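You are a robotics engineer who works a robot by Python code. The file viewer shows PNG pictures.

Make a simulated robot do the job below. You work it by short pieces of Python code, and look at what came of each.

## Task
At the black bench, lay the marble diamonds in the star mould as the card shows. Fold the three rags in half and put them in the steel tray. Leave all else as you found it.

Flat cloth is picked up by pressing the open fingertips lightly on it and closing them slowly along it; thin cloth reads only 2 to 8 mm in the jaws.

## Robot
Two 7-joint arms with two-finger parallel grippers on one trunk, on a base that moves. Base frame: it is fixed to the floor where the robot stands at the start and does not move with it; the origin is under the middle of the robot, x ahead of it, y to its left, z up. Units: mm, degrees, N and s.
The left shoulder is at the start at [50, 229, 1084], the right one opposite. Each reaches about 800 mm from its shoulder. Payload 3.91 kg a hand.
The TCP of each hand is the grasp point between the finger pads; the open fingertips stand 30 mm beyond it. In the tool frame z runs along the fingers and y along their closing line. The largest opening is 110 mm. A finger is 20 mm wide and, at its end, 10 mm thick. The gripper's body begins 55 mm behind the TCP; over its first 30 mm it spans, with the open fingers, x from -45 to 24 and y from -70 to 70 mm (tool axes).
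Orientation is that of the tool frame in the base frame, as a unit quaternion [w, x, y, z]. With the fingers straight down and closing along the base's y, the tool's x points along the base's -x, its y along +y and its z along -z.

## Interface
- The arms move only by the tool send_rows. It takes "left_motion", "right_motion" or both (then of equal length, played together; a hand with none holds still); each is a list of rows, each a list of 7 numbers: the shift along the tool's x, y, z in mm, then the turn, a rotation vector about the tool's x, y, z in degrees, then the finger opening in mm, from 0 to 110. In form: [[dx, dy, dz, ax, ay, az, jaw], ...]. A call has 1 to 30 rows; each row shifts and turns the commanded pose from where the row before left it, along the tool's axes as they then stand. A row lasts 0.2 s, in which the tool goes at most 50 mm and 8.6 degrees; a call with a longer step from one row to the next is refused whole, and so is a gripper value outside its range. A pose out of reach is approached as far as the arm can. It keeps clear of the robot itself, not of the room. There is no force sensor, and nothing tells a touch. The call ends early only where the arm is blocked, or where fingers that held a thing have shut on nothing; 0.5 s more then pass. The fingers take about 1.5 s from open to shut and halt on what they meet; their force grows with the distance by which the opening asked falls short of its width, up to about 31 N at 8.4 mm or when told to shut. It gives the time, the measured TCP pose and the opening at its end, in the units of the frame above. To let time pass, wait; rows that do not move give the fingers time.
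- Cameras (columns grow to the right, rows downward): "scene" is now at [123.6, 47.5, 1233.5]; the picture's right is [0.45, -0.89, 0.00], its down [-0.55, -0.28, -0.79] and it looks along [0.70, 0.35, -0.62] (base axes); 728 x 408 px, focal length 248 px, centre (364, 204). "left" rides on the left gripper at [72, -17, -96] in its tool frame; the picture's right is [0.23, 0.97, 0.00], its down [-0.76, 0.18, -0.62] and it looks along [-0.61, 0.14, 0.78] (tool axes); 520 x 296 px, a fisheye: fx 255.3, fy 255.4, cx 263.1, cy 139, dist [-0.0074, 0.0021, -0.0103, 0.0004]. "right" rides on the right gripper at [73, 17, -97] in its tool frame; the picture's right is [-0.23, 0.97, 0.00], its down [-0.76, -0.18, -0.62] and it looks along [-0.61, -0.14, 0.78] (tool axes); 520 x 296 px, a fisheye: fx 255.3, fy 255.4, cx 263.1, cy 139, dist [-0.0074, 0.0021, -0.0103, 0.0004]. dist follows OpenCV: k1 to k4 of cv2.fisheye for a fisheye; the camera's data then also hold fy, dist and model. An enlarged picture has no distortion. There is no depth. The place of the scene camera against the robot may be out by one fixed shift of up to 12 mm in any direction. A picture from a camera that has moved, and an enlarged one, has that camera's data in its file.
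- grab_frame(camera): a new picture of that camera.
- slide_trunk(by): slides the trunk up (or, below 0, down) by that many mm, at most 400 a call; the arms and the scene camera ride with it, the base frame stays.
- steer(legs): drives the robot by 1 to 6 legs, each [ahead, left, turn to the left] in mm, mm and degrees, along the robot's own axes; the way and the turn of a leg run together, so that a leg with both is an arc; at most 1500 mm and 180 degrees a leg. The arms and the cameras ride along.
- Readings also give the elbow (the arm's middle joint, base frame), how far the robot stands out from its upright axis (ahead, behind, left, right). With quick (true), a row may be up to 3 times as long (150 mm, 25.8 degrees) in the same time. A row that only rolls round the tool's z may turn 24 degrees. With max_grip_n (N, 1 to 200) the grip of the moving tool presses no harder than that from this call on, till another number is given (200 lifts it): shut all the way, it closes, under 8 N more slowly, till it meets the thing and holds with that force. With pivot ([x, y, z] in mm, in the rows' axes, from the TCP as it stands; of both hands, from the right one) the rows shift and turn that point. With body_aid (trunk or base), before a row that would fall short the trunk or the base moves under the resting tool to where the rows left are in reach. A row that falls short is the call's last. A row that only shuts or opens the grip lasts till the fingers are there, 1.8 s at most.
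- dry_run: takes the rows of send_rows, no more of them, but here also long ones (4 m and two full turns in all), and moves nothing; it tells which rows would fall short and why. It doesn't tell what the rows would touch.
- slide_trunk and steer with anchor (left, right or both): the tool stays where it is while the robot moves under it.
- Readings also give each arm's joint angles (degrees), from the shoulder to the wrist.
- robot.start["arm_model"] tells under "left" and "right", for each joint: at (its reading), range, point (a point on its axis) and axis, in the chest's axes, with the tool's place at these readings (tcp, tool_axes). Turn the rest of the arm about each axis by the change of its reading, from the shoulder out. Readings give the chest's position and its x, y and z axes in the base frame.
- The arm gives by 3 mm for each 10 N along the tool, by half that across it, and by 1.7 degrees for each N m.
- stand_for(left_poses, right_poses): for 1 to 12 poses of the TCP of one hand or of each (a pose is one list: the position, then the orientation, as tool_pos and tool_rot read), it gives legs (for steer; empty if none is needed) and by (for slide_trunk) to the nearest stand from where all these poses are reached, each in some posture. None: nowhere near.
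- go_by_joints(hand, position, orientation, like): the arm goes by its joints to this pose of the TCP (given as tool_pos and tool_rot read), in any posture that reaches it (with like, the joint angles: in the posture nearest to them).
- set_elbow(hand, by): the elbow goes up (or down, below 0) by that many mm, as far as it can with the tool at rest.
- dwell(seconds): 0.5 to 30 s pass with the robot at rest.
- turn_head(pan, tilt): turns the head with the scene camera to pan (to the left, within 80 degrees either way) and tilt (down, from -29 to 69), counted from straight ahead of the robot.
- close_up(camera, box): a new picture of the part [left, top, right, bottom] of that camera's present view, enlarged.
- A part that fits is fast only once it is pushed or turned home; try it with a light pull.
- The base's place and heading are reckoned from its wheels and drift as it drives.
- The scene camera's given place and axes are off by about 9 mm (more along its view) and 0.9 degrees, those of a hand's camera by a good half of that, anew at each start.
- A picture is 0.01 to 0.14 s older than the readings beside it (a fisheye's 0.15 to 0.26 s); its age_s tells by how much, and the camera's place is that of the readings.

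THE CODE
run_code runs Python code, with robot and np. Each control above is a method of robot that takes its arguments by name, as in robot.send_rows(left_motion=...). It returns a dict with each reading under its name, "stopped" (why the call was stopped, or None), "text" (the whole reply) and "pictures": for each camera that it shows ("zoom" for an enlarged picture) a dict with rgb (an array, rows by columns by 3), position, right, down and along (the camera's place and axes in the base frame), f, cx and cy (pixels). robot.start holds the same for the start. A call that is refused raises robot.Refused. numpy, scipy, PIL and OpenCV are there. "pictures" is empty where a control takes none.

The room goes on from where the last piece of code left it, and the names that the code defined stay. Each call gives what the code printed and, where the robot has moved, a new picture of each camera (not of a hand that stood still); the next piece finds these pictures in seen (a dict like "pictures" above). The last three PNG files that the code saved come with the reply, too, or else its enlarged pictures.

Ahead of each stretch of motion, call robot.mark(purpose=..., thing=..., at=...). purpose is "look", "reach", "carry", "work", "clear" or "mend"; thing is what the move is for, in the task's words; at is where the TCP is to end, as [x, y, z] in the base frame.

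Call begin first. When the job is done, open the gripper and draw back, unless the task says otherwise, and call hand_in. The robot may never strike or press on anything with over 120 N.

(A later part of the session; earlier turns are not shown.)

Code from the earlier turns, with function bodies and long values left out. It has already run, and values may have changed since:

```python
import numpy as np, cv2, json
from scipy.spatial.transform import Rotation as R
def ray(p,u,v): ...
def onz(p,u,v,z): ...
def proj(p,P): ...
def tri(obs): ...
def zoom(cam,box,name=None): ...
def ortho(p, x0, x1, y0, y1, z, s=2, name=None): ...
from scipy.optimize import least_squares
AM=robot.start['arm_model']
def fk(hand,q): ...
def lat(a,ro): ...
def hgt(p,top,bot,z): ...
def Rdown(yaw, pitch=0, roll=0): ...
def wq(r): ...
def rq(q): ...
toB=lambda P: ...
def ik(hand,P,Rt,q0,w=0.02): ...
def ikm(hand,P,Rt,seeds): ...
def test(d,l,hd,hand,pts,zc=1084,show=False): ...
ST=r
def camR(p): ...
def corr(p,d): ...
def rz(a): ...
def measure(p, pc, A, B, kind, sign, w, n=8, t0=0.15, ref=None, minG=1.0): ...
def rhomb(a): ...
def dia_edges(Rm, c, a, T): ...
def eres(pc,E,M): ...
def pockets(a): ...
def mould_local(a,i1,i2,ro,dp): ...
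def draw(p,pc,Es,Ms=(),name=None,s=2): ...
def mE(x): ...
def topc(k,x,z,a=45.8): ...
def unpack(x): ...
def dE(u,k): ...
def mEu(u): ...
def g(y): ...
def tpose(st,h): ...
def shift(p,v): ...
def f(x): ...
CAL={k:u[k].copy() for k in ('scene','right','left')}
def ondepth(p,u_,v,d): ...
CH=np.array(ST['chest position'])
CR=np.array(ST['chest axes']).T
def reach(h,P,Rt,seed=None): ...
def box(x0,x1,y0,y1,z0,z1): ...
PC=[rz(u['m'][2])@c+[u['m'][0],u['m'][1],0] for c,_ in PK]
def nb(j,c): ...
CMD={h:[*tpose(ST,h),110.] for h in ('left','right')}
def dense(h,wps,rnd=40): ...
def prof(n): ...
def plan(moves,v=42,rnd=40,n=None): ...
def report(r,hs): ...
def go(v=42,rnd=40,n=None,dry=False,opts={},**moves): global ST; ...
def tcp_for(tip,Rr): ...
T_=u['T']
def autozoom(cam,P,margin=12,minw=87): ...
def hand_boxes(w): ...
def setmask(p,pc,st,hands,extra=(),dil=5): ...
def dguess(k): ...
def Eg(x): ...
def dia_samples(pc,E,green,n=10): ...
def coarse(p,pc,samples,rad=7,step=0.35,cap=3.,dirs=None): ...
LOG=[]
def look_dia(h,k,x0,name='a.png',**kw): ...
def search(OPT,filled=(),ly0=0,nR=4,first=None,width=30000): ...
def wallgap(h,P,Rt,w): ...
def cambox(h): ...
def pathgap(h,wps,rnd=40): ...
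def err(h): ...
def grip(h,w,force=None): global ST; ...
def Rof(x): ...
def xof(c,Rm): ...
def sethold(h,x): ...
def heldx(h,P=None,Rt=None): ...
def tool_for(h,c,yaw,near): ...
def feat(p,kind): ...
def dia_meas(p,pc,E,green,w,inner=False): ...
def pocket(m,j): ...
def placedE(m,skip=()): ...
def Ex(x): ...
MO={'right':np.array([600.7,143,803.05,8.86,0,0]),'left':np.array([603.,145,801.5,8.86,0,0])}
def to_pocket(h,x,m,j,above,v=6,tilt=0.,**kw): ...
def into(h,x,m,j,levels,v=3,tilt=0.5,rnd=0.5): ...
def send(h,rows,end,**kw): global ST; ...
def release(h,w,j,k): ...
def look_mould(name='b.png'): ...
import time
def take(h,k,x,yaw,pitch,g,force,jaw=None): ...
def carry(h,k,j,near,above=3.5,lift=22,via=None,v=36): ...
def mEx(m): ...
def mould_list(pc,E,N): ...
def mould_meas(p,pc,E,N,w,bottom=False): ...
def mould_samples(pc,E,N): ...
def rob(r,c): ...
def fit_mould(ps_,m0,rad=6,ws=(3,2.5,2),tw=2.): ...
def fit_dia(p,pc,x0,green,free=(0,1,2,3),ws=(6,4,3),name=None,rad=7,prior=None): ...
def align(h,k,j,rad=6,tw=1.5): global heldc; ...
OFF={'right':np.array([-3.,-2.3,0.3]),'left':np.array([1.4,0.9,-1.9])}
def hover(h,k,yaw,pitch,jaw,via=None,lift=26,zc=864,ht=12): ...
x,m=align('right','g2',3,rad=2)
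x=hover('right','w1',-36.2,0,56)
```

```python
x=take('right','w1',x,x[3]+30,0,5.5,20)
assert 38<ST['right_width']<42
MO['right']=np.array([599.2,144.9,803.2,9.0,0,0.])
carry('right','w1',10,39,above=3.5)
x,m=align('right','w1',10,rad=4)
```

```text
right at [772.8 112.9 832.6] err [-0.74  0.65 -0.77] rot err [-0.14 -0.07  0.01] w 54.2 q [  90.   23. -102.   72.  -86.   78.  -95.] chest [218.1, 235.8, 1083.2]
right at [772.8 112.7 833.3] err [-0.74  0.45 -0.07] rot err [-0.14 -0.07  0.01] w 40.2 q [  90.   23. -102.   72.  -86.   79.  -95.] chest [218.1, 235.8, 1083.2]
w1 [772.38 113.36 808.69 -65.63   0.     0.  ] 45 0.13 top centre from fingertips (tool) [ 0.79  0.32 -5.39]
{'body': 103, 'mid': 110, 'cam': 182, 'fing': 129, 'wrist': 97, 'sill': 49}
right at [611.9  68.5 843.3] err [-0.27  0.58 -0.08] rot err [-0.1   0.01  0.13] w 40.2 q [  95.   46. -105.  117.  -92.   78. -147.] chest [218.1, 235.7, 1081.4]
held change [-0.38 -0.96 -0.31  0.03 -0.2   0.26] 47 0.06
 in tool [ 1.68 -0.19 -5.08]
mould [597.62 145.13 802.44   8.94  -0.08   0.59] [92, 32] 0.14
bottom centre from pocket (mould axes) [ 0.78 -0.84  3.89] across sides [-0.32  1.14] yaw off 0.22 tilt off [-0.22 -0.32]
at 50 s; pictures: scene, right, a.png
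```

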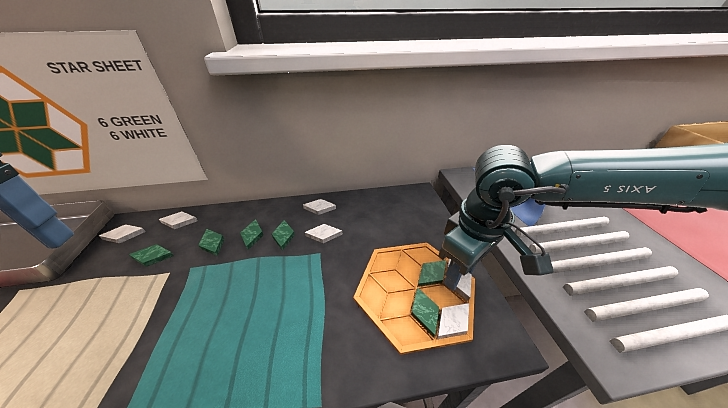

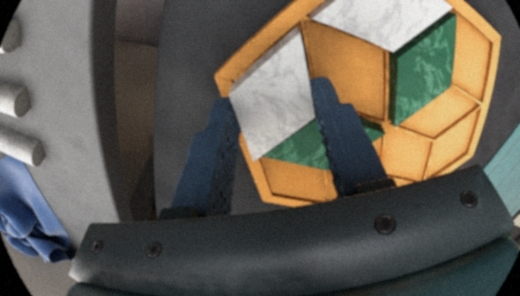

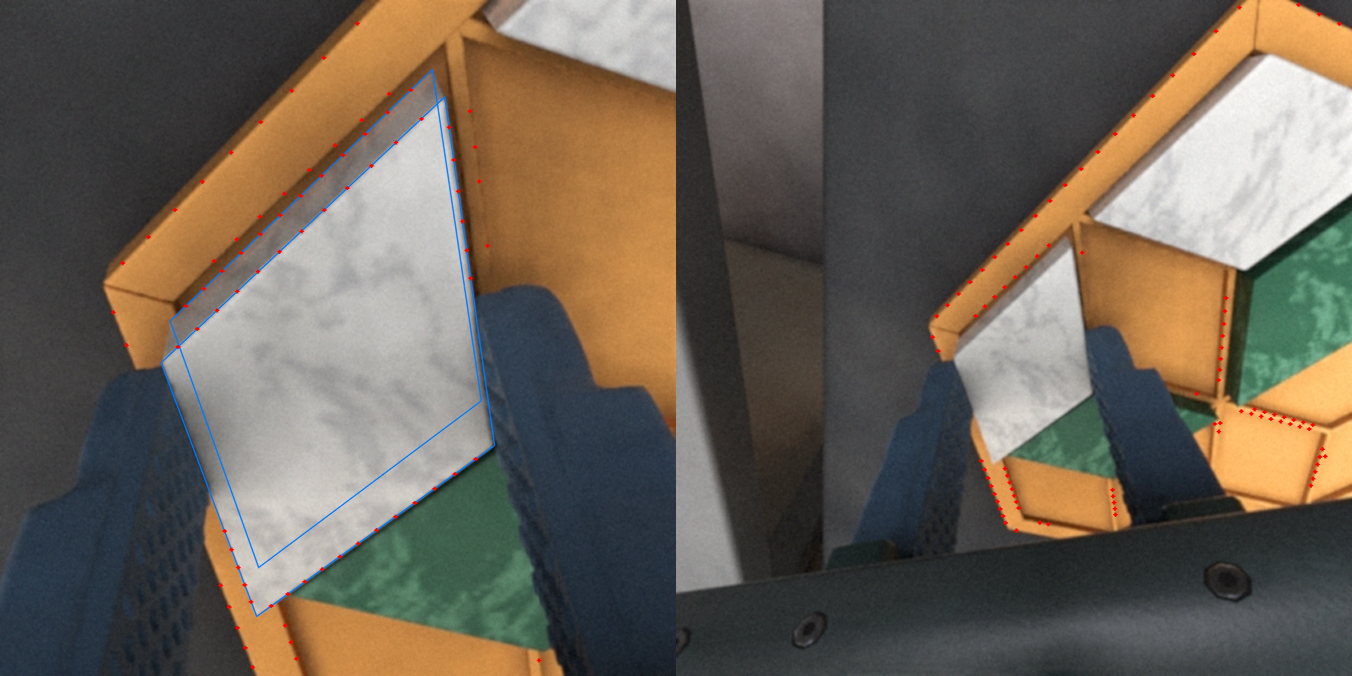

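```python
into('right',x,m,10,[2.8,1.4,-0.2,-1.8,-3.3]); time.sleep(0.4)
x,m=align('right','w1',10,rad=2)
```

```text
right at [610.9  69.4 838.3] err [-0.4   0.86  2.1 ] rot err [-0.18  0.11  0.24] w 40.2 q [  94.   46. -106.  117.  -93.   78. -147.] chest [217.9, 235.8, 1081.5]
held change [ 0.09  0.12  0.26  0.15  0.1  -0.03] 47 0.11
 in tool [ 1.54 -0.15 -5.33]
mould [597.63 145.06 804.24   8.99  -0.07   0.51] [68, 22] 0.11
bottom centre from pocket (mould axes) [-0.1   0.46 -2.66] across sides [ 0.33 -0.46] yaw off 0.21 tilt off [-0.11 -0.01]
at 51 s; pictures: scene, right, a.png
```

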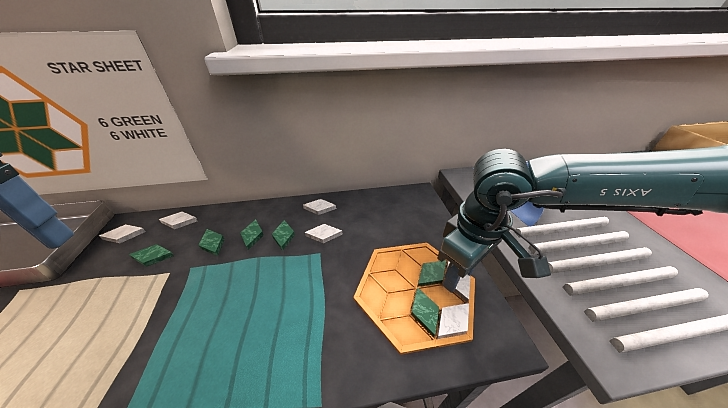

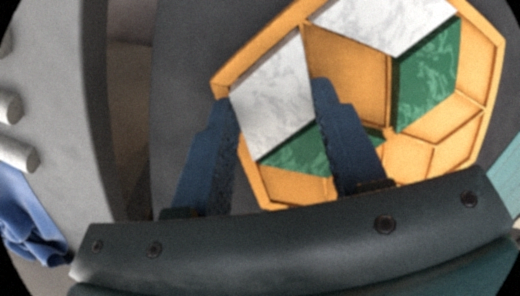

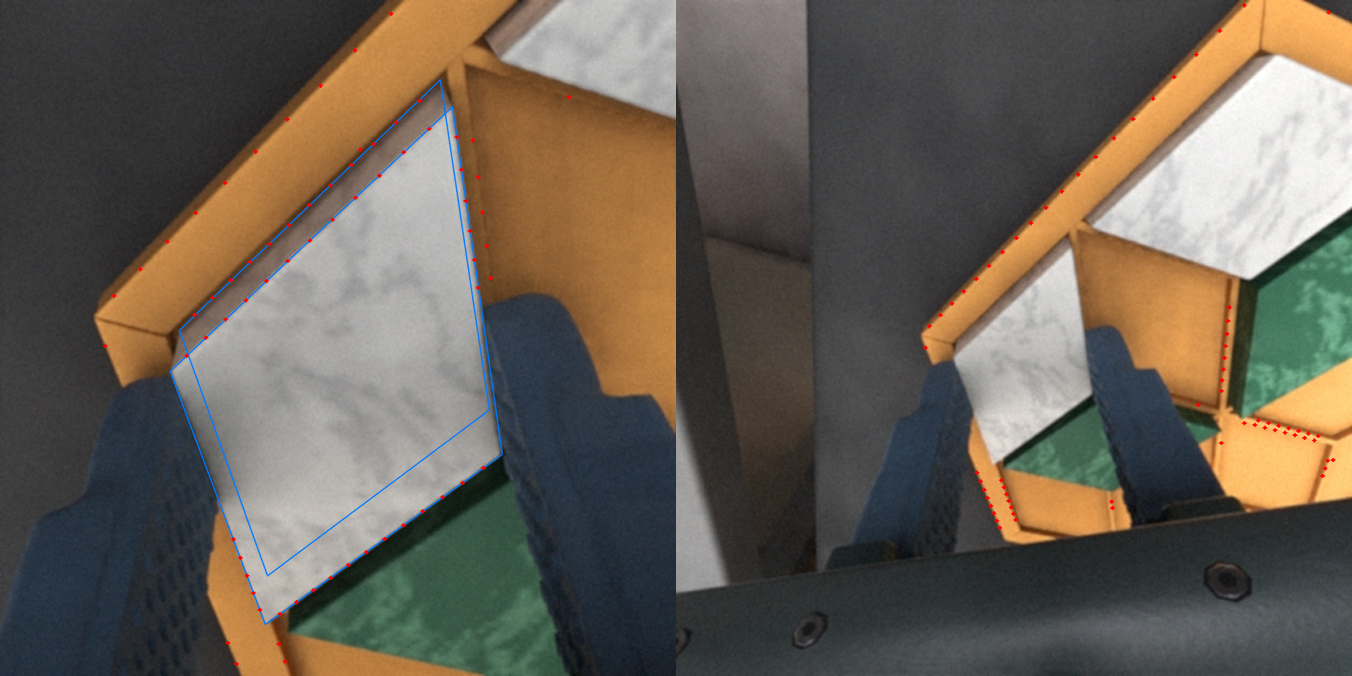

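```python
release('right',51,10,'w1')
k='g5'; xw=dguess(k); xw[:3]+=OFF['left']; Rg=Rdown(xw[3]-30); Ph=tcp_for([xw[0],xw[1],xw[2]+16],Rg)
P0,R0,_=CMD['right']
wl=[(Ph+[-25,5,45],Rg,56),(Ph,Rg,56)]
wr=[(P0+[0,0,35],R0,51),(np.array([590,-130,950.]),Rdown(0),70)]
go(left=wl,right=wr,dry=True)
robot.mark(purpose='reach',thing='green marble diamond',at=[float(v) for v in Ph-[0,0,21]])
go(left=wl,right=wr,rnd=20); time.sleep(0.3)
x=look_dia('left',k,xw); print(x[:4]-xw)
pmz=look_mould()
```

```text
right at [610.6  69.9 836. ] err [-0.7   1.36 -0.2 ] rot err [-0.33  0.18 -0.12] w 51.5 q [  94.   46. -106.  117.  -93.   78. -147.] chest [218.0, 235.7, 1081.3]
9 every row is in reach
left at [716.1 561.6 852.4] err [-0.72 -0.47  0.23] rot err [ 0.23 -0.1  -0.13] w 56.2 q [-58. 139.  30.  90. 119. -57.  32.] chest [218.0, 235.6, 1083.6]
right at [ 589.5 -129.6  950.4] err [-0.5  0.4  0.4] rot err [-0.23 -0.23 -0.  ] w 70.6 q [ 107.   80.  -98.  117.  -83.   97. -142.] chest [218.0, 235.6, 1083.6]
g5 [714.71 567.42 805.09  36.05   0.     0.  ] 48 0.19 top centre from fingertips (tool) [ 0.93  5.74 17.33]
[-2.12  5.35 -1.08  0.42]
at 54 s; pictures: scene, right, left, a.png, b.png
```

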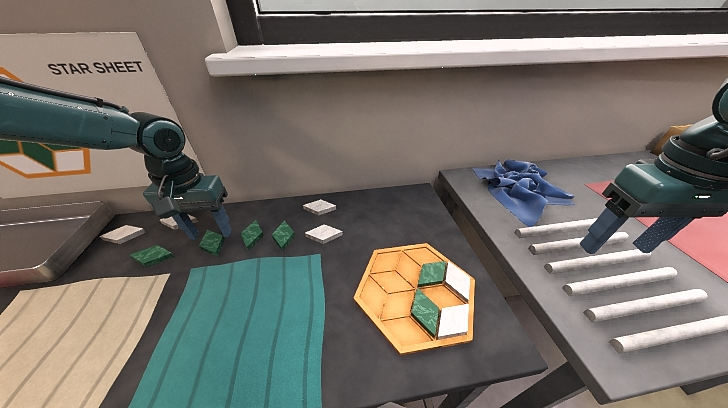

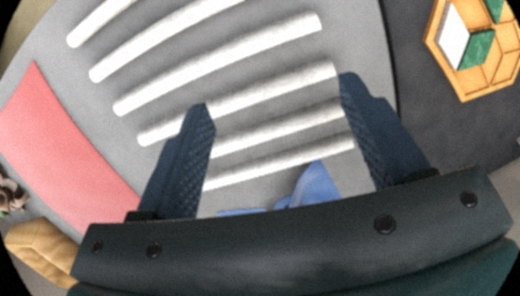

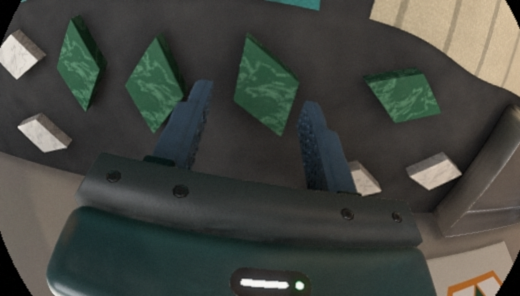

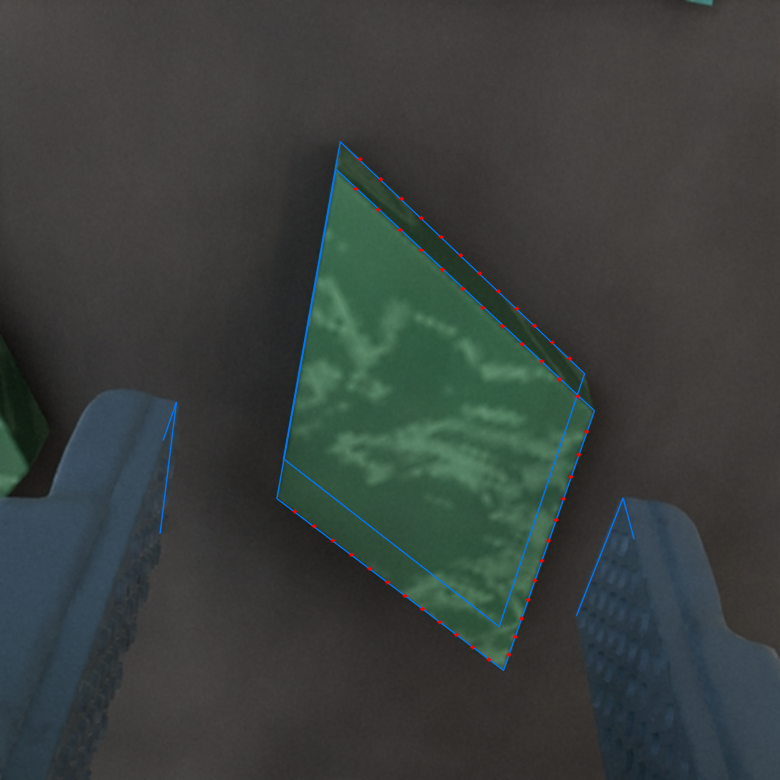

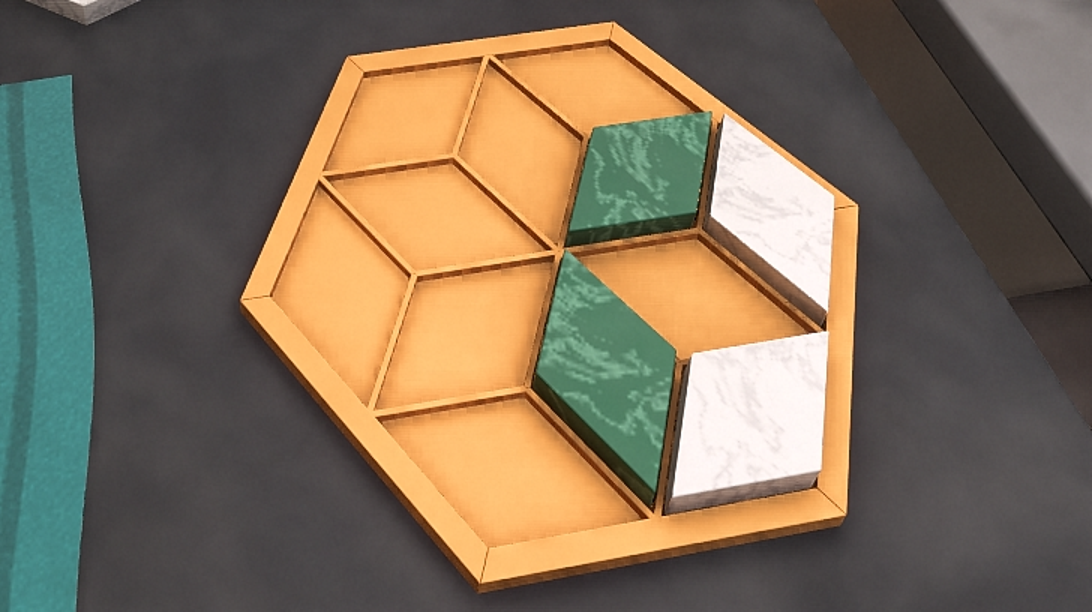

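```python
print(ST['text'])
for j,yw in ((1,39),(4,39),(11,39)):
    go(left=[(CMD['left'][0]+[0,0,10],CMD['left'][1],56),(np.r_[PC[j][:2],862],Rdown(yw),56),(np.r_[PC[j][:2],838],Rdown(yw),56)],dry=True)
```

```text
t: 54.3
left_tool_pos: [716.1, 561.6, 852.4]
left_tool_rot: [0.001, -0.048, 0.999, 0.002]
left_width: 56.2
left_joint angles: [-57.5, 139.4, 30.3, 89.6, 119.3, -56.7, 32.3]
left_elbow: [478.9, 659.8, 1199.0]
right_tool_pos: [589.5, -129.6, 950.4]
right_tool_rot: [0.002, 0.0, 1.0, -0.002]
right_width: 70.6
right_joint angles: [107.3, 80.1, -97.9, 117.2, -83.4, 96.7, -142.5]
right_elbow: [341.0, -295.0, 1103.1]
left joints allow a turn about the tool's z of: [210.0, -140.0]
right joints allow a turn about the tool's z of: [310.0, -30.0]
trunk travel left (down, up): [-304.0, 199.0]
robot x, y, heading: [221.8, 233.1, 0.4]
stands out: [550.0, 300.0, 490.0, 590.0]
chest position: [218.0, 235.6, 1083.6]
chest axes: [[1.0, 0.0045, 0.0001], [-0.0045, 1.0, 0.0], [-0.0001, 0.0, 1.0]]
head pan, tilt: [0.0, 40.1]
13 left hand would fall short: row 6, 7, 8, 9, 10, 11, 12, 13 (row 6: joint 1, 2 at its end (1 is at the shoulder); short by 23.0 mm and 2.0 degrees; another posture of the arm reaches the last pose; with body_aid the robot looks for a place from which the rows are in reach)
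15 left hand would fall short: row 6, 7, 8, 9, 10, 11, 12, 13, 14, 15 (row 6: joint 1, 2 at its end (1 is at the shoulder); short by 23.0 mm and 2.0 degrees; another posture of the arm reaches the last pose; with body_aid the robot looks for a place from which the rows are in reach)
14 left hand would fall short: row 5, 6, 7, 8, 9, 10, 11, 12, 13, 14 (row 5: joint 1, 2 at its end (1 is at the shoulder); short by 21.0 mm and 2.0 degrees; another posture of the arm reaches the last pose; with body_aid the robot looks for a place from which the rows are in reach)
at 54 s; pictures: scene
```

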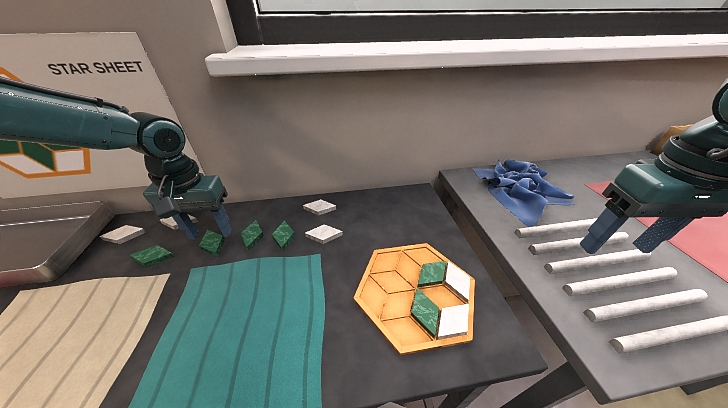

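```python
def take(h,k,x,yaw,pitch,g,force,jaw=None):
    Rg=Rdown(yaw,pitch); Pg=tcp_for([x[0],x[1],x[2]-g],Rg)-err(h)[0]*[1,1,0]; jw=jaw or CMD[h][2]
    go(**{h:[(Pg+[0,0,g+2],Rg,jw),(Pg,Rg,jw)]},v=8,rnd=3)
    grip(h,0,force); time.sleep(0.3)
    x=look_dia(h,k,x[:4],rad=2.5); sethold(h,x); return x
x=take('left','g5',x,x[3]-30,0,5.5,20)
def ikfix(h,P,Rt,q0,qw=0.05):
    m_=AM[h]; lo=np.array(m_['range'])[:,0]; hi=np.array(m_['range'])[:,1]; q0=np.array(q0,float)
    Pc=CR.T@(np.array(P)-CH); Rc=CR.T@Rt
    f=lambda q:np.r_[fk(h,q)[0]-Pc,R.from_matrix(fk(h,q)[1]@Rc.T).as_rotvec()*300,qw*(q-q0)]
    s=least_squares(f,np.clip(q0,lo+1,hi-1),bounds=(lo,hi)); return s.x,np.linalg.norm(s.fun[:6])
for Pa in ([660,590,940],[600,620,940]):
    qa,e=ikfix('left',Pa,Rdown(6).as_matrix(),[-45,130,25,100,115,-70,32]); qb,e2=ikfix('left',[615,215,940],Rdown(39).as_matrix(),[100,12,-99,95,88,-85,120])
    print(qa.round(),qb.round(),e,e2)
    for t in np.linspace(0,1,9):
        p_,r_,pts=fk('left',qa+(qb-qa)*t); print((CR@p_+CH).round(),'tilt',round(np.degrees(np.arccos(-r_[2,2]))),'elbow',(CR@pts[3]+CH).round())
```

```text
left at [714.5 568.3 829.9] err [-0.93  0.41  0.31] rot err [ 0.23  0.01 -0.09] w 56.2 q [-60. 139.  30.  89. 118. -54.  32.] chest [218.1, 235.5, 1083.6]
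left at [714.6 568.3 829.9] err [-0.83  0.41  0.31] rot err [ 0.23  0.01 -0.09] w 40.2 q [-60. 139.  30.  89. 118. -54.  32.] chest [218.1, 235.5, 1083.6]
g5 [713.48 568.34 807.12  36.27   0.     0.  ] 44 0.22 top centre from fingertips (tool) [ 1.11  0.07 -7.22]
[-38. 127.  28. 102. 116. -70.  34.] [100.  12. -93.  98. 100. -88. 124.] 0.006077345974951318 0.007064088193362435
code54:17: RuntimeWarning: invalid value encountered in arccos
  p_,r_,pts=fk('left',qa+(qb-qa)*t); print((CR@p_+CH).round(),'tilt',round(np.degrees(np.arccos(-r_[2,2]))),'elbow',(CR@pts[3]+CH).round())
Traceback (most recent call last):
  File "code54", line 17, in <module>
    p_,r_,pts=fk('left',qa+(qb-qa)*t); print((CR@p_+CH).round(),'tilt',round(np.degrees(np.arccos(-r_[2,2]))),'elbow',(CR@pts[3]+CH).round())
                                                                       ~~~~~^^^^^^^^^^^^^^^^^^^^^^^^^^^^^^^^^
ValueError: cannot convert float NaN to integer
at 57 s; pictures: scene, left, a.png
```

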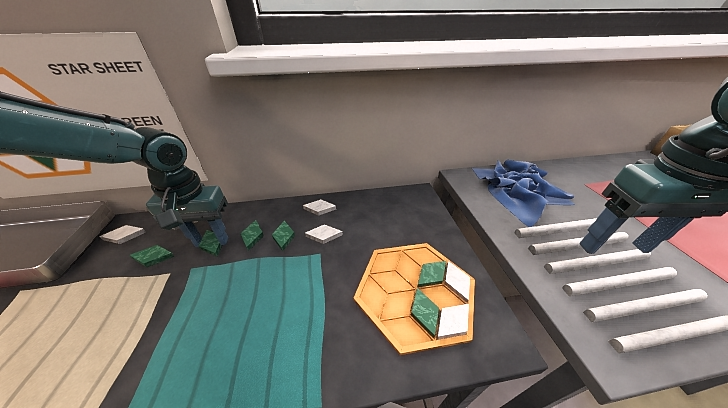

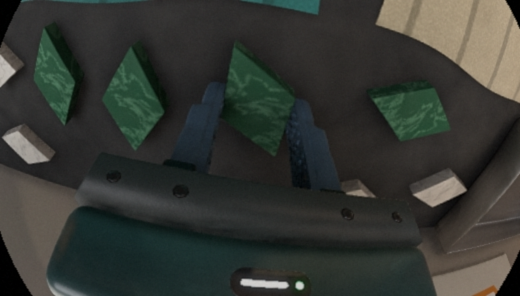

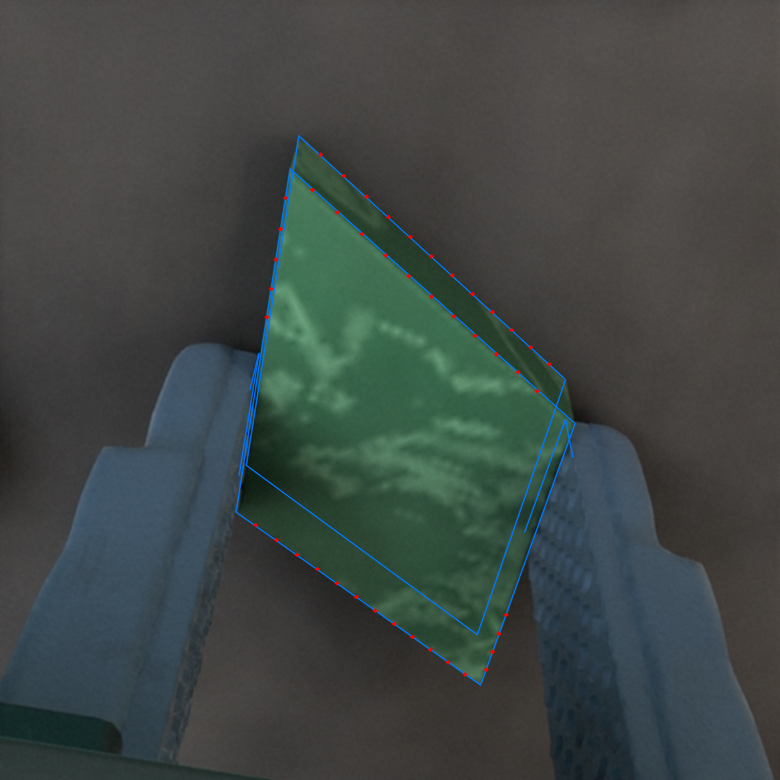

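```python
def dia_meas(p,pc,E,green,w,inner=False):
    up=E[0,0]-E[4,0]; out=[]
    for i in range(4):
        mid=E[i].mean(0); t=E[i,1]-E[i,0]; nin=np.cross(up,t); nin/=np.linalg.norm(nin)
        v=pc['position']-mid; fv=-(v@nin)/np.linalg.norm(v); vis=fv>0
        a_,b_=proj(pc,E[i]); c_=proj(pc,E[i+4].mean(0)); tt=(b_-a_)/np.linalg.norm(b_-a_); wp=abs(tt[0]*(c_-a_)[1]-tt[1]*(c_-a_)[0])
        k=i+4 if vis and wp>5 else i
        out+=[(k,*x) for x in measure(p,pc,E[k,0],E[k,1],'G' if green else 'B',+1,min(w,wp*0.6) if k>3 else w,ref=nin,n=12,t0=0.07)]
        if vis and inner and wp>5:
            out+=[(i,*x) for x in measure(p,pc,E[i,0],E[i,1],'L',+1,min(w,wp*0.6,4),ref=nin,n=12,t0=0.07)]
    return np.array(out).reshape(-1,7)
for l in LOG[-2:]:
    print(fit_dia(l[2],corr(l[2],CAL['left']),l[5],True,rad=0)[::2])
for Pa in ([660,590,940],[600,620,940]):
    qa,e=ikfix('left',Pa,Rdown(6).as_matrix(),[-45,130,25,100,115,-70,32]); qb,e2=ikfix('left',[615,215,940],Rdown(39).as_matrix(),[100,12,-99,95,88,-85,120])
    print(qa.round(),qb.round(),e,e2)
    for t in np.linspace(0,1,9):
        p_,r_,pts=fk('left',qa+(qb-qa)*t); print((CR@p_+CH).round(),'tilt',round(np.degrees(np.arccos(np.clip(-r_[2,2],-1,1)))),'elbow',(CR@pts[3]+CH).round())
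```

```text
(array([714.64, 567.37, 805.2 ,  36.09,   0.  ,   0.  ]), np.float64(0.1262298851120651))
(array([713.48, 568.34, 807.12,  36.27,   0.  ,   0.  ]), np.float64(0.22042574209846594))
[-38. 127.  28. 102. 116. -70.  34.] [100.  12. -93.  98. 100. -88. 124.] 0.006077345974951318 0.007064088193362435
[660. 590. 940.] tilt 0 elbow [ 400.  706. 1227.]
[628. 670. 943.] tilt 7 elbow [ 328.  749. 1193.]
[604. 687. 909.] tilt 17 elbow [ 288.  772. 1127.]
[610. 643. 869.] tilt 28 elbow [ 293.  773. 1052.]
[635. 552. 851.] tilt 38 elbow [341. 752. 992.]
[655. 440. 866.] tilt 41 elbow [416. 712. 969.]
[653. 333. 899.] tilt 36 elbow [494. 656. 991.]
[632. 254. 926.] tilt 22 elbow [ 551.  587. 1053.]
[615. 215. 940.] tilt 0 elbow [ 569.  512. 1137.]
[-23. 114.  18. 113. 108. -76.  35.] [100.  12. -93.  98. 100. -88. 124.] 0.04461377221969798 0.007064088193362435
[600. 620. 940.] tilt 0 elbow [ 335.  745. 1199.]
[587. 648. 922.] tilt 10 elbow [ 294.  768. 1144.]
[589. 630. 891.] tilt 20 elbow [ 286.  775. 1077.]
[608. 573. 869.] tilt 31 elbow [ 315.  764. 1015.]
[632. 488. 867.] tilt 37 elbow [372. 737. 976.]
[645. 395. 886.] tilt 38 elbow [443. 695. 971.]
[640. 310. 911.] tilt 32 elbow [ 509.  641. 1001.]
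[624. 247. 930.] tilt 19 elbow [ 555.  579. 1061.]
[615. 215. 940.] tilt 0 elbow [ 569.  512. 1137.]
at 57 s; pictures: none, as the robot has not moved
```

```python
P0,R0,_=CMD['left']
robot.mark(purpose='carry',thing='green marble diamond to the star mould',at=[619.,187.,838.])
go(left=[(P0+[0,0,30],R0,0),(np.array([605,615,955.]),R0,0)],rnd=20)
Pb=np.array([615,205,935.]); Rb=Rdown(39)
try:
    ST=robot.go_by_joints(hand='left',position=[float(v) for v in Pb],orientation=wq(Rb),like=[95,10,-93,95,95,-86,122])
    CMD['left']=[Pb,Rb.as_matrix(),0]; report(ST,['left'])
except robot.Refused as e: print('refused',e)
```

```text
left at [604.5 615.2 955.3] err [-0.5  0.2  0.3] rot err [-0.23 -0.01 -0.2 ] w 40.2 q [-21. 118.  17. 112. 113. -75.  34.] chest [218.0, 235.6, 1083.6]
refused it found no way there; nothing moved
at 59 s; pictures: scene, left
```

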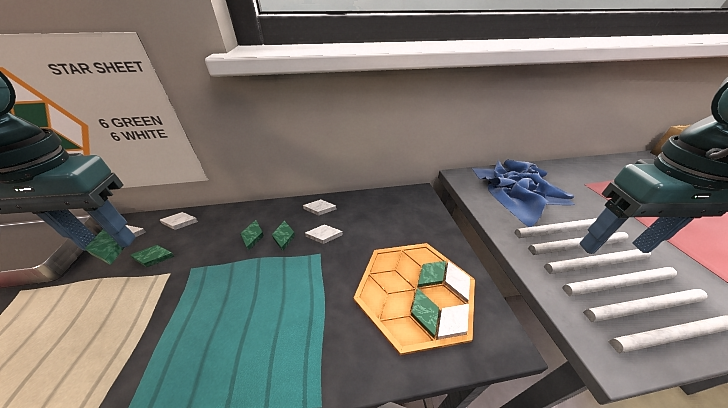

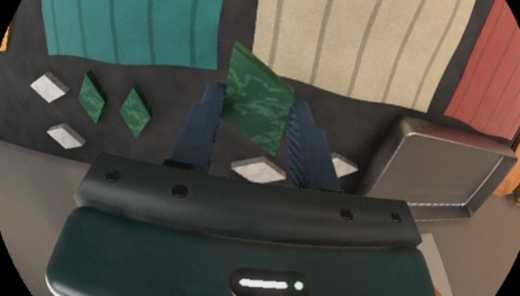

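```python
qa=np.array(ST['left_joint angles']); Pa=np.array(ST['left_tool_pos'])
def jpath(qa,qb):
    out=[fk('left',qa+(qb-qa)*t) for t in np.linspace(0,1,15)]; Pp=np.array([CR@o[0]+CH for o in out]); d=Pp[-1]-Pp[0]
    t=np.clip((Pp-Pp[0])@d/(d@d),0,1); dev=np.linalg.norm(Pp-Pp[0]-t[:,None]*d,axis=1).max()
    return round(dev),round(min(Pp[0,2],Pp[-1,2])-Pp[:,2].min()),round(max(np.degrees(np.arccos(np.clip(-o[1][2,2],-1,1))) for o in out)),round(max(toB(p)[0] for p in Pp))
cands=[]
for Pb in ([615,205,900],[615,205,880],[615,260,900],[610,350,900],[610,450,910],[600,520,920]):
    for q1 in (70,85,100,115,130):
        m_=AM['left']; Pc=CR.T@(np.array(Pb)-CH); Rc=CR.T@Rdown(30).as_matrix()
        f=lambda q:np.r_[fk('left',q)[0]-Pc,R.from_matrix(fk('left',q)[1]@Rc.T).as_rotvec()*300,(q[0]-q1)]
        s=least_squares(f,[q1,25,-95,100,95,-86,110]); qb=s.x
        ok=np.all((qb>np.array(m_['range'])[:,0])&(qb<np.array(m_['range'])[:,1])) and s.cost<1
        if ok: print(Pb,qb.round(),jpath(qa,qb)); cands.append((Pb,qb))
```

```text
[615, 205, 900] [  70.    6.  -67.   97.   71. -112.  113.] (130, 90, 28, 222)
[615, 205, 900] [ 85.  10. -83.  97.  86. -96. 116.] (107, 65, 33, 224)
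[615, 205, 900] [ 100.   10. -100.   97.   99.  -81.  115.] (89, 45, 40, 231)
[615, 205, 900] [ 115.    5. -116.   97.  114.  -66.  111.] (73, 27, 49, 234)
[615, 205, 900] [ 130.   -5. -133.   97.  137.  -50.   98.] (66, 9, 61, 232)
[615, 205, 880] [  70.    7.  -71.   97.   71. -108.  113.] (133, 79, 28, 222)
[615, 205, 880] [ 85.  10. -87.  97.  85. -93. 116.] (110, 55, 34, 222)
[615, 205, 880] [ 100.    9. -103.   97.   99.  -77.  115.] (92, 34, 41, 229)
[615, 205, 880] [ 115.    3. -120.   97.  115.  -62.  110.] (75, 15, 50, 233)
[615, 205, 880] [ 130.   -9. -137.   97.  141.  -46.   96.] (85, 1, 64, 230)
[615, 260, 900] [  70.   16.  -67.  105.   75. -111.  111.] (114, 72, 25, 222)
[615, 260, 900] [ 85.  20. -83. 105.  87. -96. 114.] (94, 54, 30, 222)
[615, 260, 900] [ 100.   20. -100.  105.   98.  -81.  113.] (80, 39, 36, 222)
[615, 260, 900] [ 115.   15. -117.  105.  110.  -66.  110.] (67, 25, 44, 224)
[615, 260, 900] [ 130.    5. -134.  105.  130.  -50.   99.] (66, 10, 56, 223)
[610, 350, 900] [  70.   34.  -66.  115.   80. -108.  106.] (93, 48, 19, 222)
[610, 350, 900] [ 85.  37. -83. 115.  88. -95. 107.] (81, 38, 23, 222)
[610, 350, 900] [ 100.   37. -100.  115.   96.  -83.  107.] (72, 30, 28, 222)
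[610, 350, 900] [ 115.   33. -118.  115.  104.  -70.  105.] (64, 23, 35, 222)
[610, 350, 900] [ 130.   23. -136.  115.  118.  -54.   98.] (59, 14, 46, 222)
[610, 450, 910] [  70.   52.  -63.  119.   84. -105.   93.] (76, 30, 14, 222)
[610, 450, 910] [ 85.  55. -81. 119.  90. -96.  94.] (71, 28, 16, 222)
[610, 450, 910] [100.  55. -99. 119.  95. -87.  93.] (68, 28, 20, 222)
[610, 450, 910] [ 115.   52. -116.  119.  100.  -77.   92.] (65, 28, 25, 222)
[610, 450, 910] [ 130.   45. -135.  119.  108.  -65.   89.] (62, 29, 33, 222)
[600, 520, 920] [  70.   65.  -61.  120.   88. -103.   82.] (68, 19, 9, 222)
[600, 520, 920] [ 85.  67. -79. 120.  92. -97.  82.] (69, 21, 12, 222)
[600, 520, 920] [100.  68. -96. 120.  95. -91.  82.] (70, 24, 15, 222)
[600, 520, 920] [ 115.   66. -114.  120.   98.  -84.   81.] (69, 28, 18, 222)
[600, 520, 920] [ 130.   62. -132.  120.  103.  -76.   80.] (67, 33, 23, 222)
at 59 s; pictures: none, as the robot has not moved
```

```python
Pb=np.array([610,350,912.]); Rb=Rdown(30)
ST=robot.go_by_joints(hand='left',position=[float(v) for v in Pb],orientation=wq(Rb),like=[92,37,-88,115,92,-91,107])
CMD['left']=[*tpose(ST,'left'),0]; print(ST['text']); print(CMD['left'][0]-Pb)
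if not ST['stopped'] and ST['left_width']>38:
    CMD['left']=[Pb,Rb.as_matrix(),0]
    MO['left']=np.array([602.,146,802,9.0,0,0])
    c,a_=pocket(MO['left'],1); Pt,Rt_=tool_for('left',c+[0,0,12+T_],a_,39)
    go(left=[(Pt+[0,20,16],Rt_,0),(Pt,Rt_,0)],rnd=15,v=36); time.sleep(0.4)
    x,m=align('left','g5',1,rad=8)
```

```text
Traceback (most recent call last):
  File "code58", line 3, in <module>
    ST=robot.go_by_joints(hand='left',position=[float(v) for v in Pb],orientation=wq(Rb),like=[92,37,-88,115,92,-91,107])
Refused: it found no way there; nothing moved
at 59 s; pictures: scene
```

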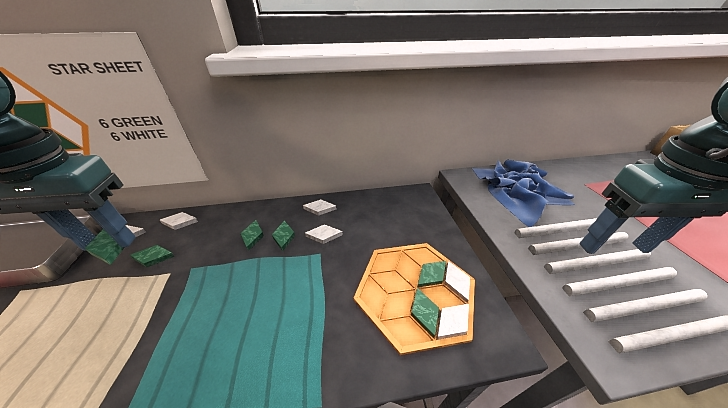

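```python
def solveq(Pb,yaw,q1):
    Pc=CR.T@(np.array(Pb)-CH); Rc=CR.T@Rdown(yaw).as_matrix()
    f=lambda q:np.r_[fk('left',q)[0]-Pc,R.from_matrix(fk('left',q)[1]@Rc.T).as_rotvec()*300,(q[0]-q1)]
    return least_squares(f,[q1,55,-80,110,95,-90,80]).x
done=False
for Pb,yaw,q1 in [([610,450,915],20,75),([600,520,925],15,70),([600,560,935],10,60),([600,600,945],6,55),([600,600,945],6,35)]:
    qb=solveq(Pb,yaw,q1); print(Pb,qb.round(),jpath(qa,qb))
    try:
        ST=robot.go_by_joints(hand='left',position=[float(v) for v in Pb],orientation=wq(Rdown(yaw)),like=[float(v) for v in qb])
        CMD['left']=[np.array(Pb,float),Rdown(yaw).as_matrix(),0]; report(ST,['left']); done=True; break
    except robot.Refused as e: print('refused',e)
```

```text
[610, 450, 915] [  75.   53.  -68.  119.   87. -103.   83.] (72, 31, 15, 222)
refused it found no way there; nothing moved
[600, 520, 925] [  70.   65.  -60.  120.   88. -104.   68.] (67, 21, 10, 222)
left at [600.1 520.6 925.1] err [0.1 0.6 0.1] rot err [-0.14  0.21  0.06] w 40.2 q [  71.   65.  -62.  120.   89. -103.   67.] chest [217.9, 236.0, 1085.8]
at 62 s; pictures: scene, left
```

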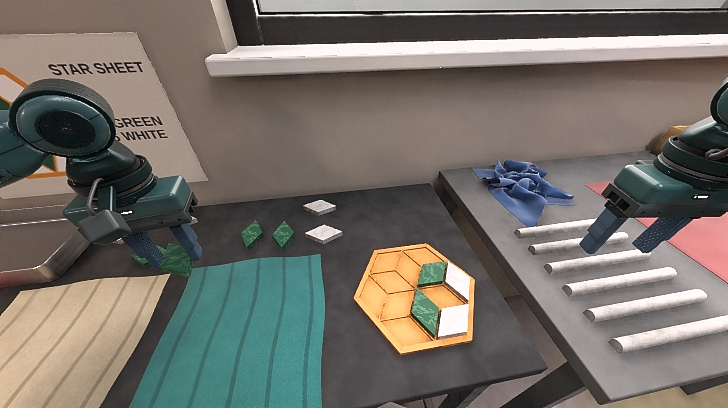

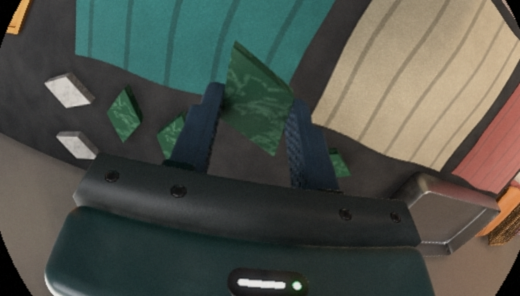

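```python
MO['left']=np.array([602.,146,803,9.0,0,0])
c,a_=pocket(MO['left'],1); Pt,Rt_=tool_for('left',c+[0,0,11+T_],a_,39)
wl=[(Pt+[0,25,18],Rt_,0),(Pt,Rt_,0)]
go(left=wl,rnd=15,v=38,dry=True)
go(left=wl,rnd=15,v=38); time.sleep(0.4); print(ST['left_elbow'])
x,m=align('left','g5',1,rad=8)
```

```text
12 every row is in reach
left at [618.9 189.5 848.7] err [-0.24  0.79 -0.14] rot err [-0.19 -0.13 -0.04] w 40.2 q [ 74.   7. -80.  93.  74. -98. 122.] chest [217.9, 235.6, 1084.2]
[566.1, 482.8, 1002.0]
held change [ 0.98  0.12 -0.42 -0.1   0.09  0.83] 45 0.16
 in tool [ 0.27 -0.45 -6.8 ]
mould [598.13 144.85 803.31   7.96   0.58  -0.24] [177, 44] 0.2
bottom centre from pocket (mould axes) [4.08 1.83 9.59] across sides [-0.51  4.03] yaw off 0.9 tilt off [-0.68  0.93]
at 65 s; pictures: scene, left, a.png
```

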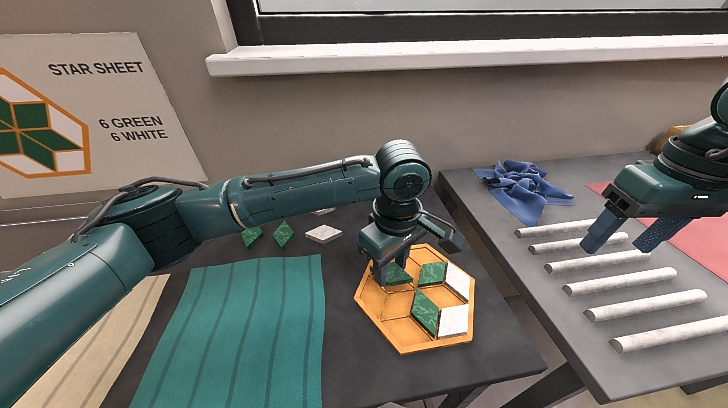

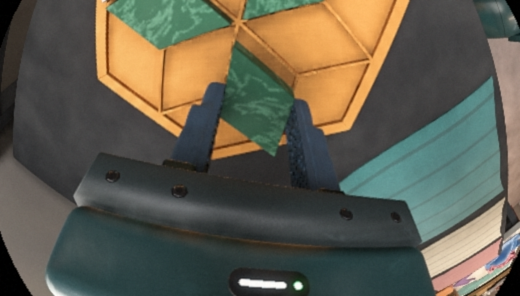

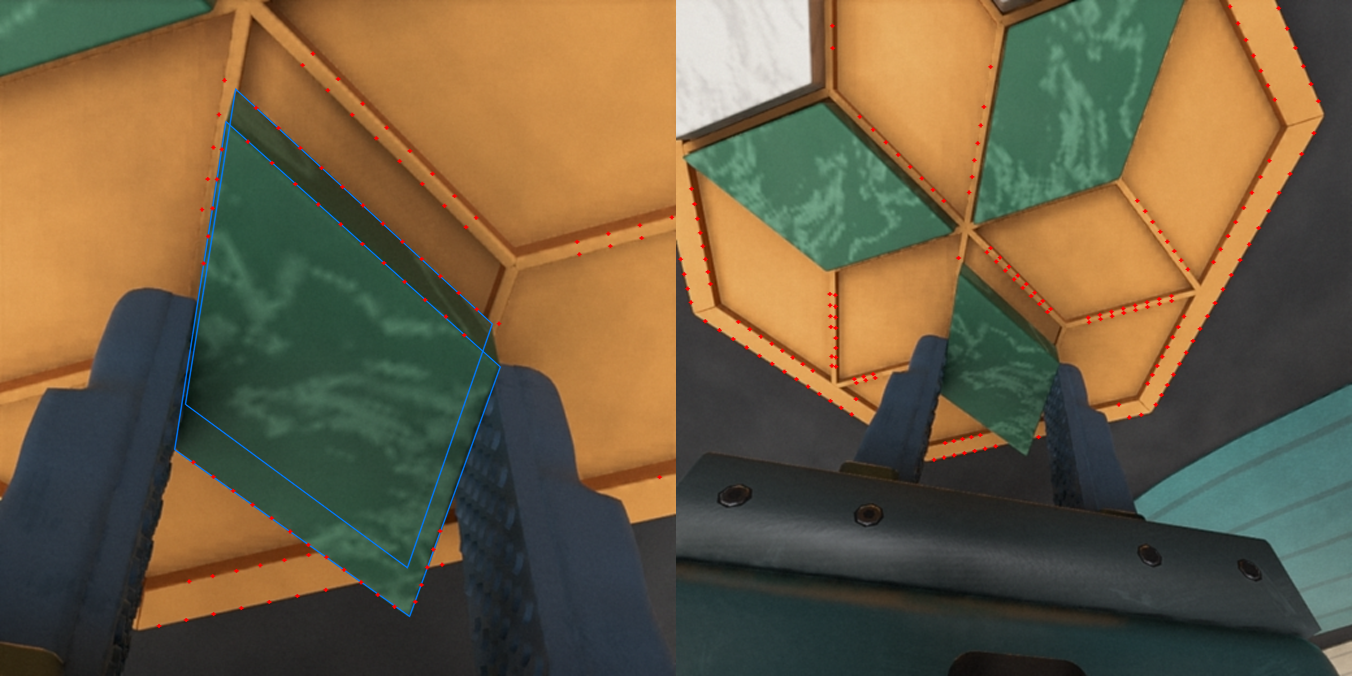

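```python
to_pocket('left',x,m,1,2.5); time.sleep(0.4)
x,m=align('left','g5',1,rad=2)
```

```text
left at [615.5 187.4 841.1] err [ 0.11  1.   -0.62] rot err [-0.08 -0.09  0.13] w 40.2 q [ 73.   6. -81.  93.  74. -98. 122.] chest [217.9, 235.6, 1084.2]
held change [-0.15 -0.03  0.   -0.06 -0.03  0.11] 45 0.08
 in tool [ 0.41 -0.38 -6.8 ]
mould [596.34 144.19 799.35   7.7    0.71  -0.29] [179, 43] 0.19
bottom centre from pocket (mould axes) [1.9  0.77 5.86] across sides [-0.32  1.86] yaw off 0.37 tilt off [-0.72  1.14]
at 66 s; pictures: scene, left, a.png
```

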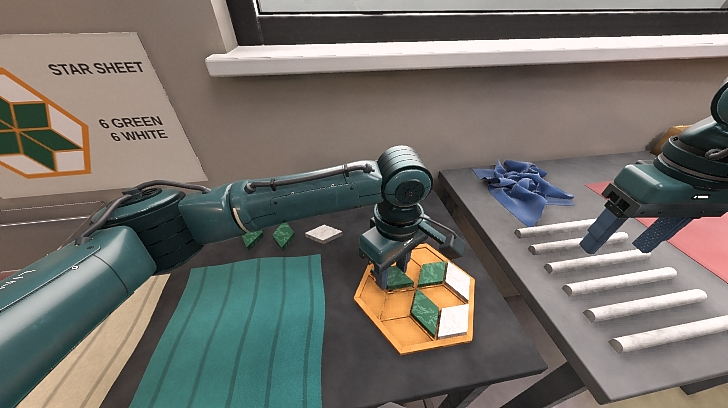

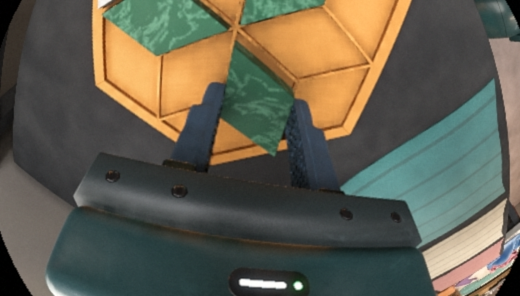

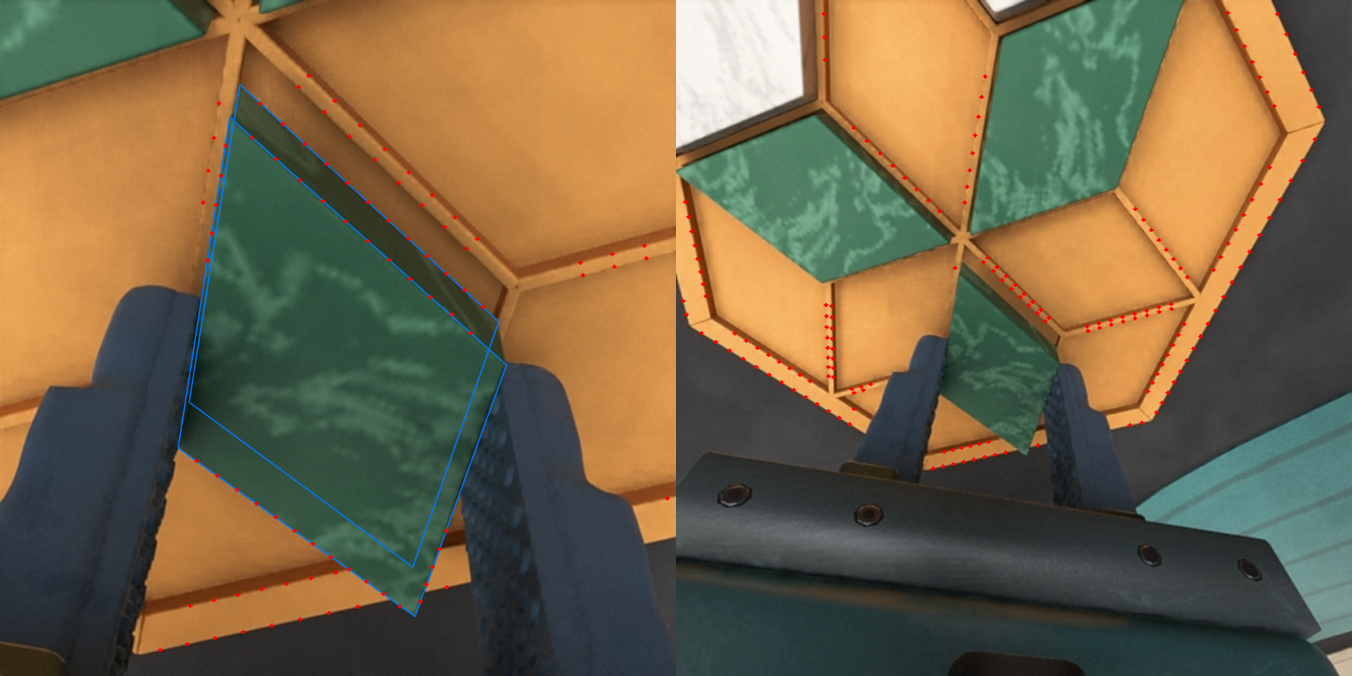

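```python
print(ST['t']); ST=robot.dwell(seconds=0.5); print(ST['t']); report(ST,['left'])
x,m=align('left','g5',1,rad=3)
```

```text
66.1
66.6
left at [615.4 187.3 841.3] err [ 0.01  0.9  -0.42] rot err [-0.08 -0.09  0.13] w 40.2 q [ 73.   6. -81.  93.  74. -98. 122.] chest [217.9, 235.6, 1084.2]
held change [ 0.1  -0.02  0.1  -0.   -0.01  0.08] 45 0.06
 in tool [ 0.34 -0.46 -6.9 ]
mould [598.17 144.84 802.99   7.99   0.68  -0.31] [175, 43] 0.17
bottom centre from pocket (mould axes) [0.15 0.09 2.55] across sides [-0.01  0.14] yaw off 0.08 tilt off [-0.7   1.24]
at 67 s; pictures: scene, a.png
```

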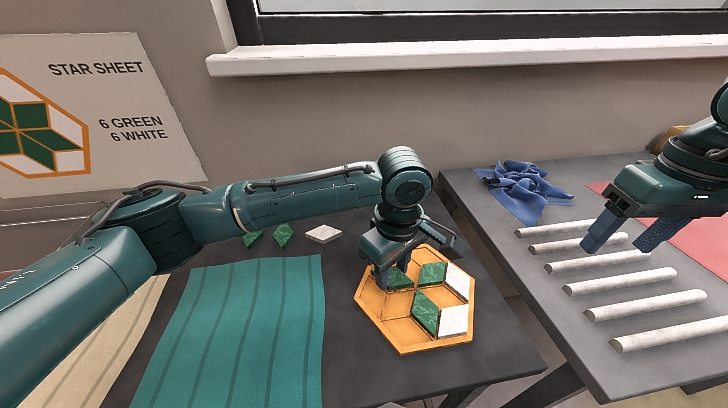

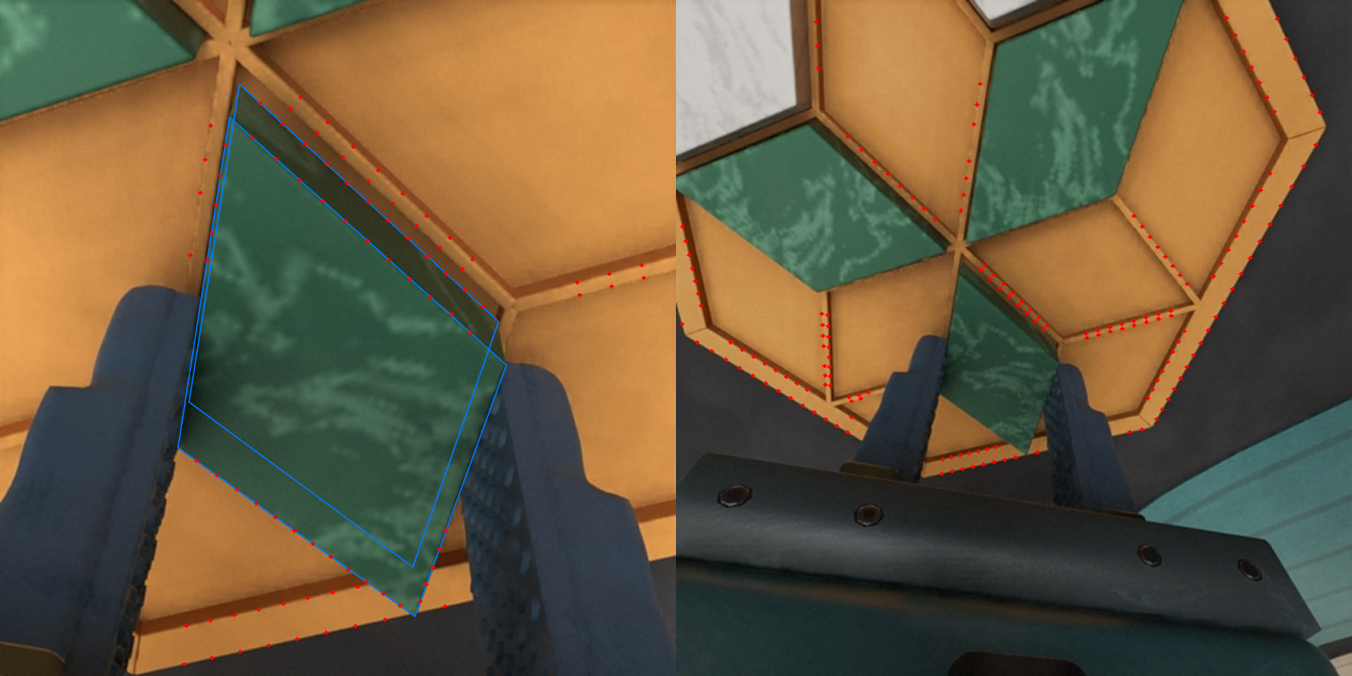

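```python
def settle():
    global ST
    ST=robot.dwell(seconds=0.5)
class _T:
    @staticmethod
    def sleep(s): settle()
time=_T
into('left',x,m,1,[1.2,-0.3,-1.8,-3.0]); settle()
x,m=align('left','g5',1,rad=2)
```

```text
left at [614.8 186.9 836.2] err [-0.1   0.76  0.03] rot err [-0.03  0.06  0.21] w 40.2 q [ 73.   6. -82.  93.  73. -97. 122.] chest [217.9, 235.6, 1084.2]
held change [ 0.17 -0.08  0.11 -0.02  0.13  0.02] 46 0.06
 in tool [ 0.26 -0.63 -7.01]
mould [598.04 144.72 802.71   7.99   0.68  -0.32] [163, 34] 0.17
bottom centre from pocket (mould axes) [ 0.18 -0.05 -2.46] across sides [-0.12  0.2 ] yaw off 0.07 tilt off [-0.17  0.79]
at 68 s; pictures: scene, left, a.png
```

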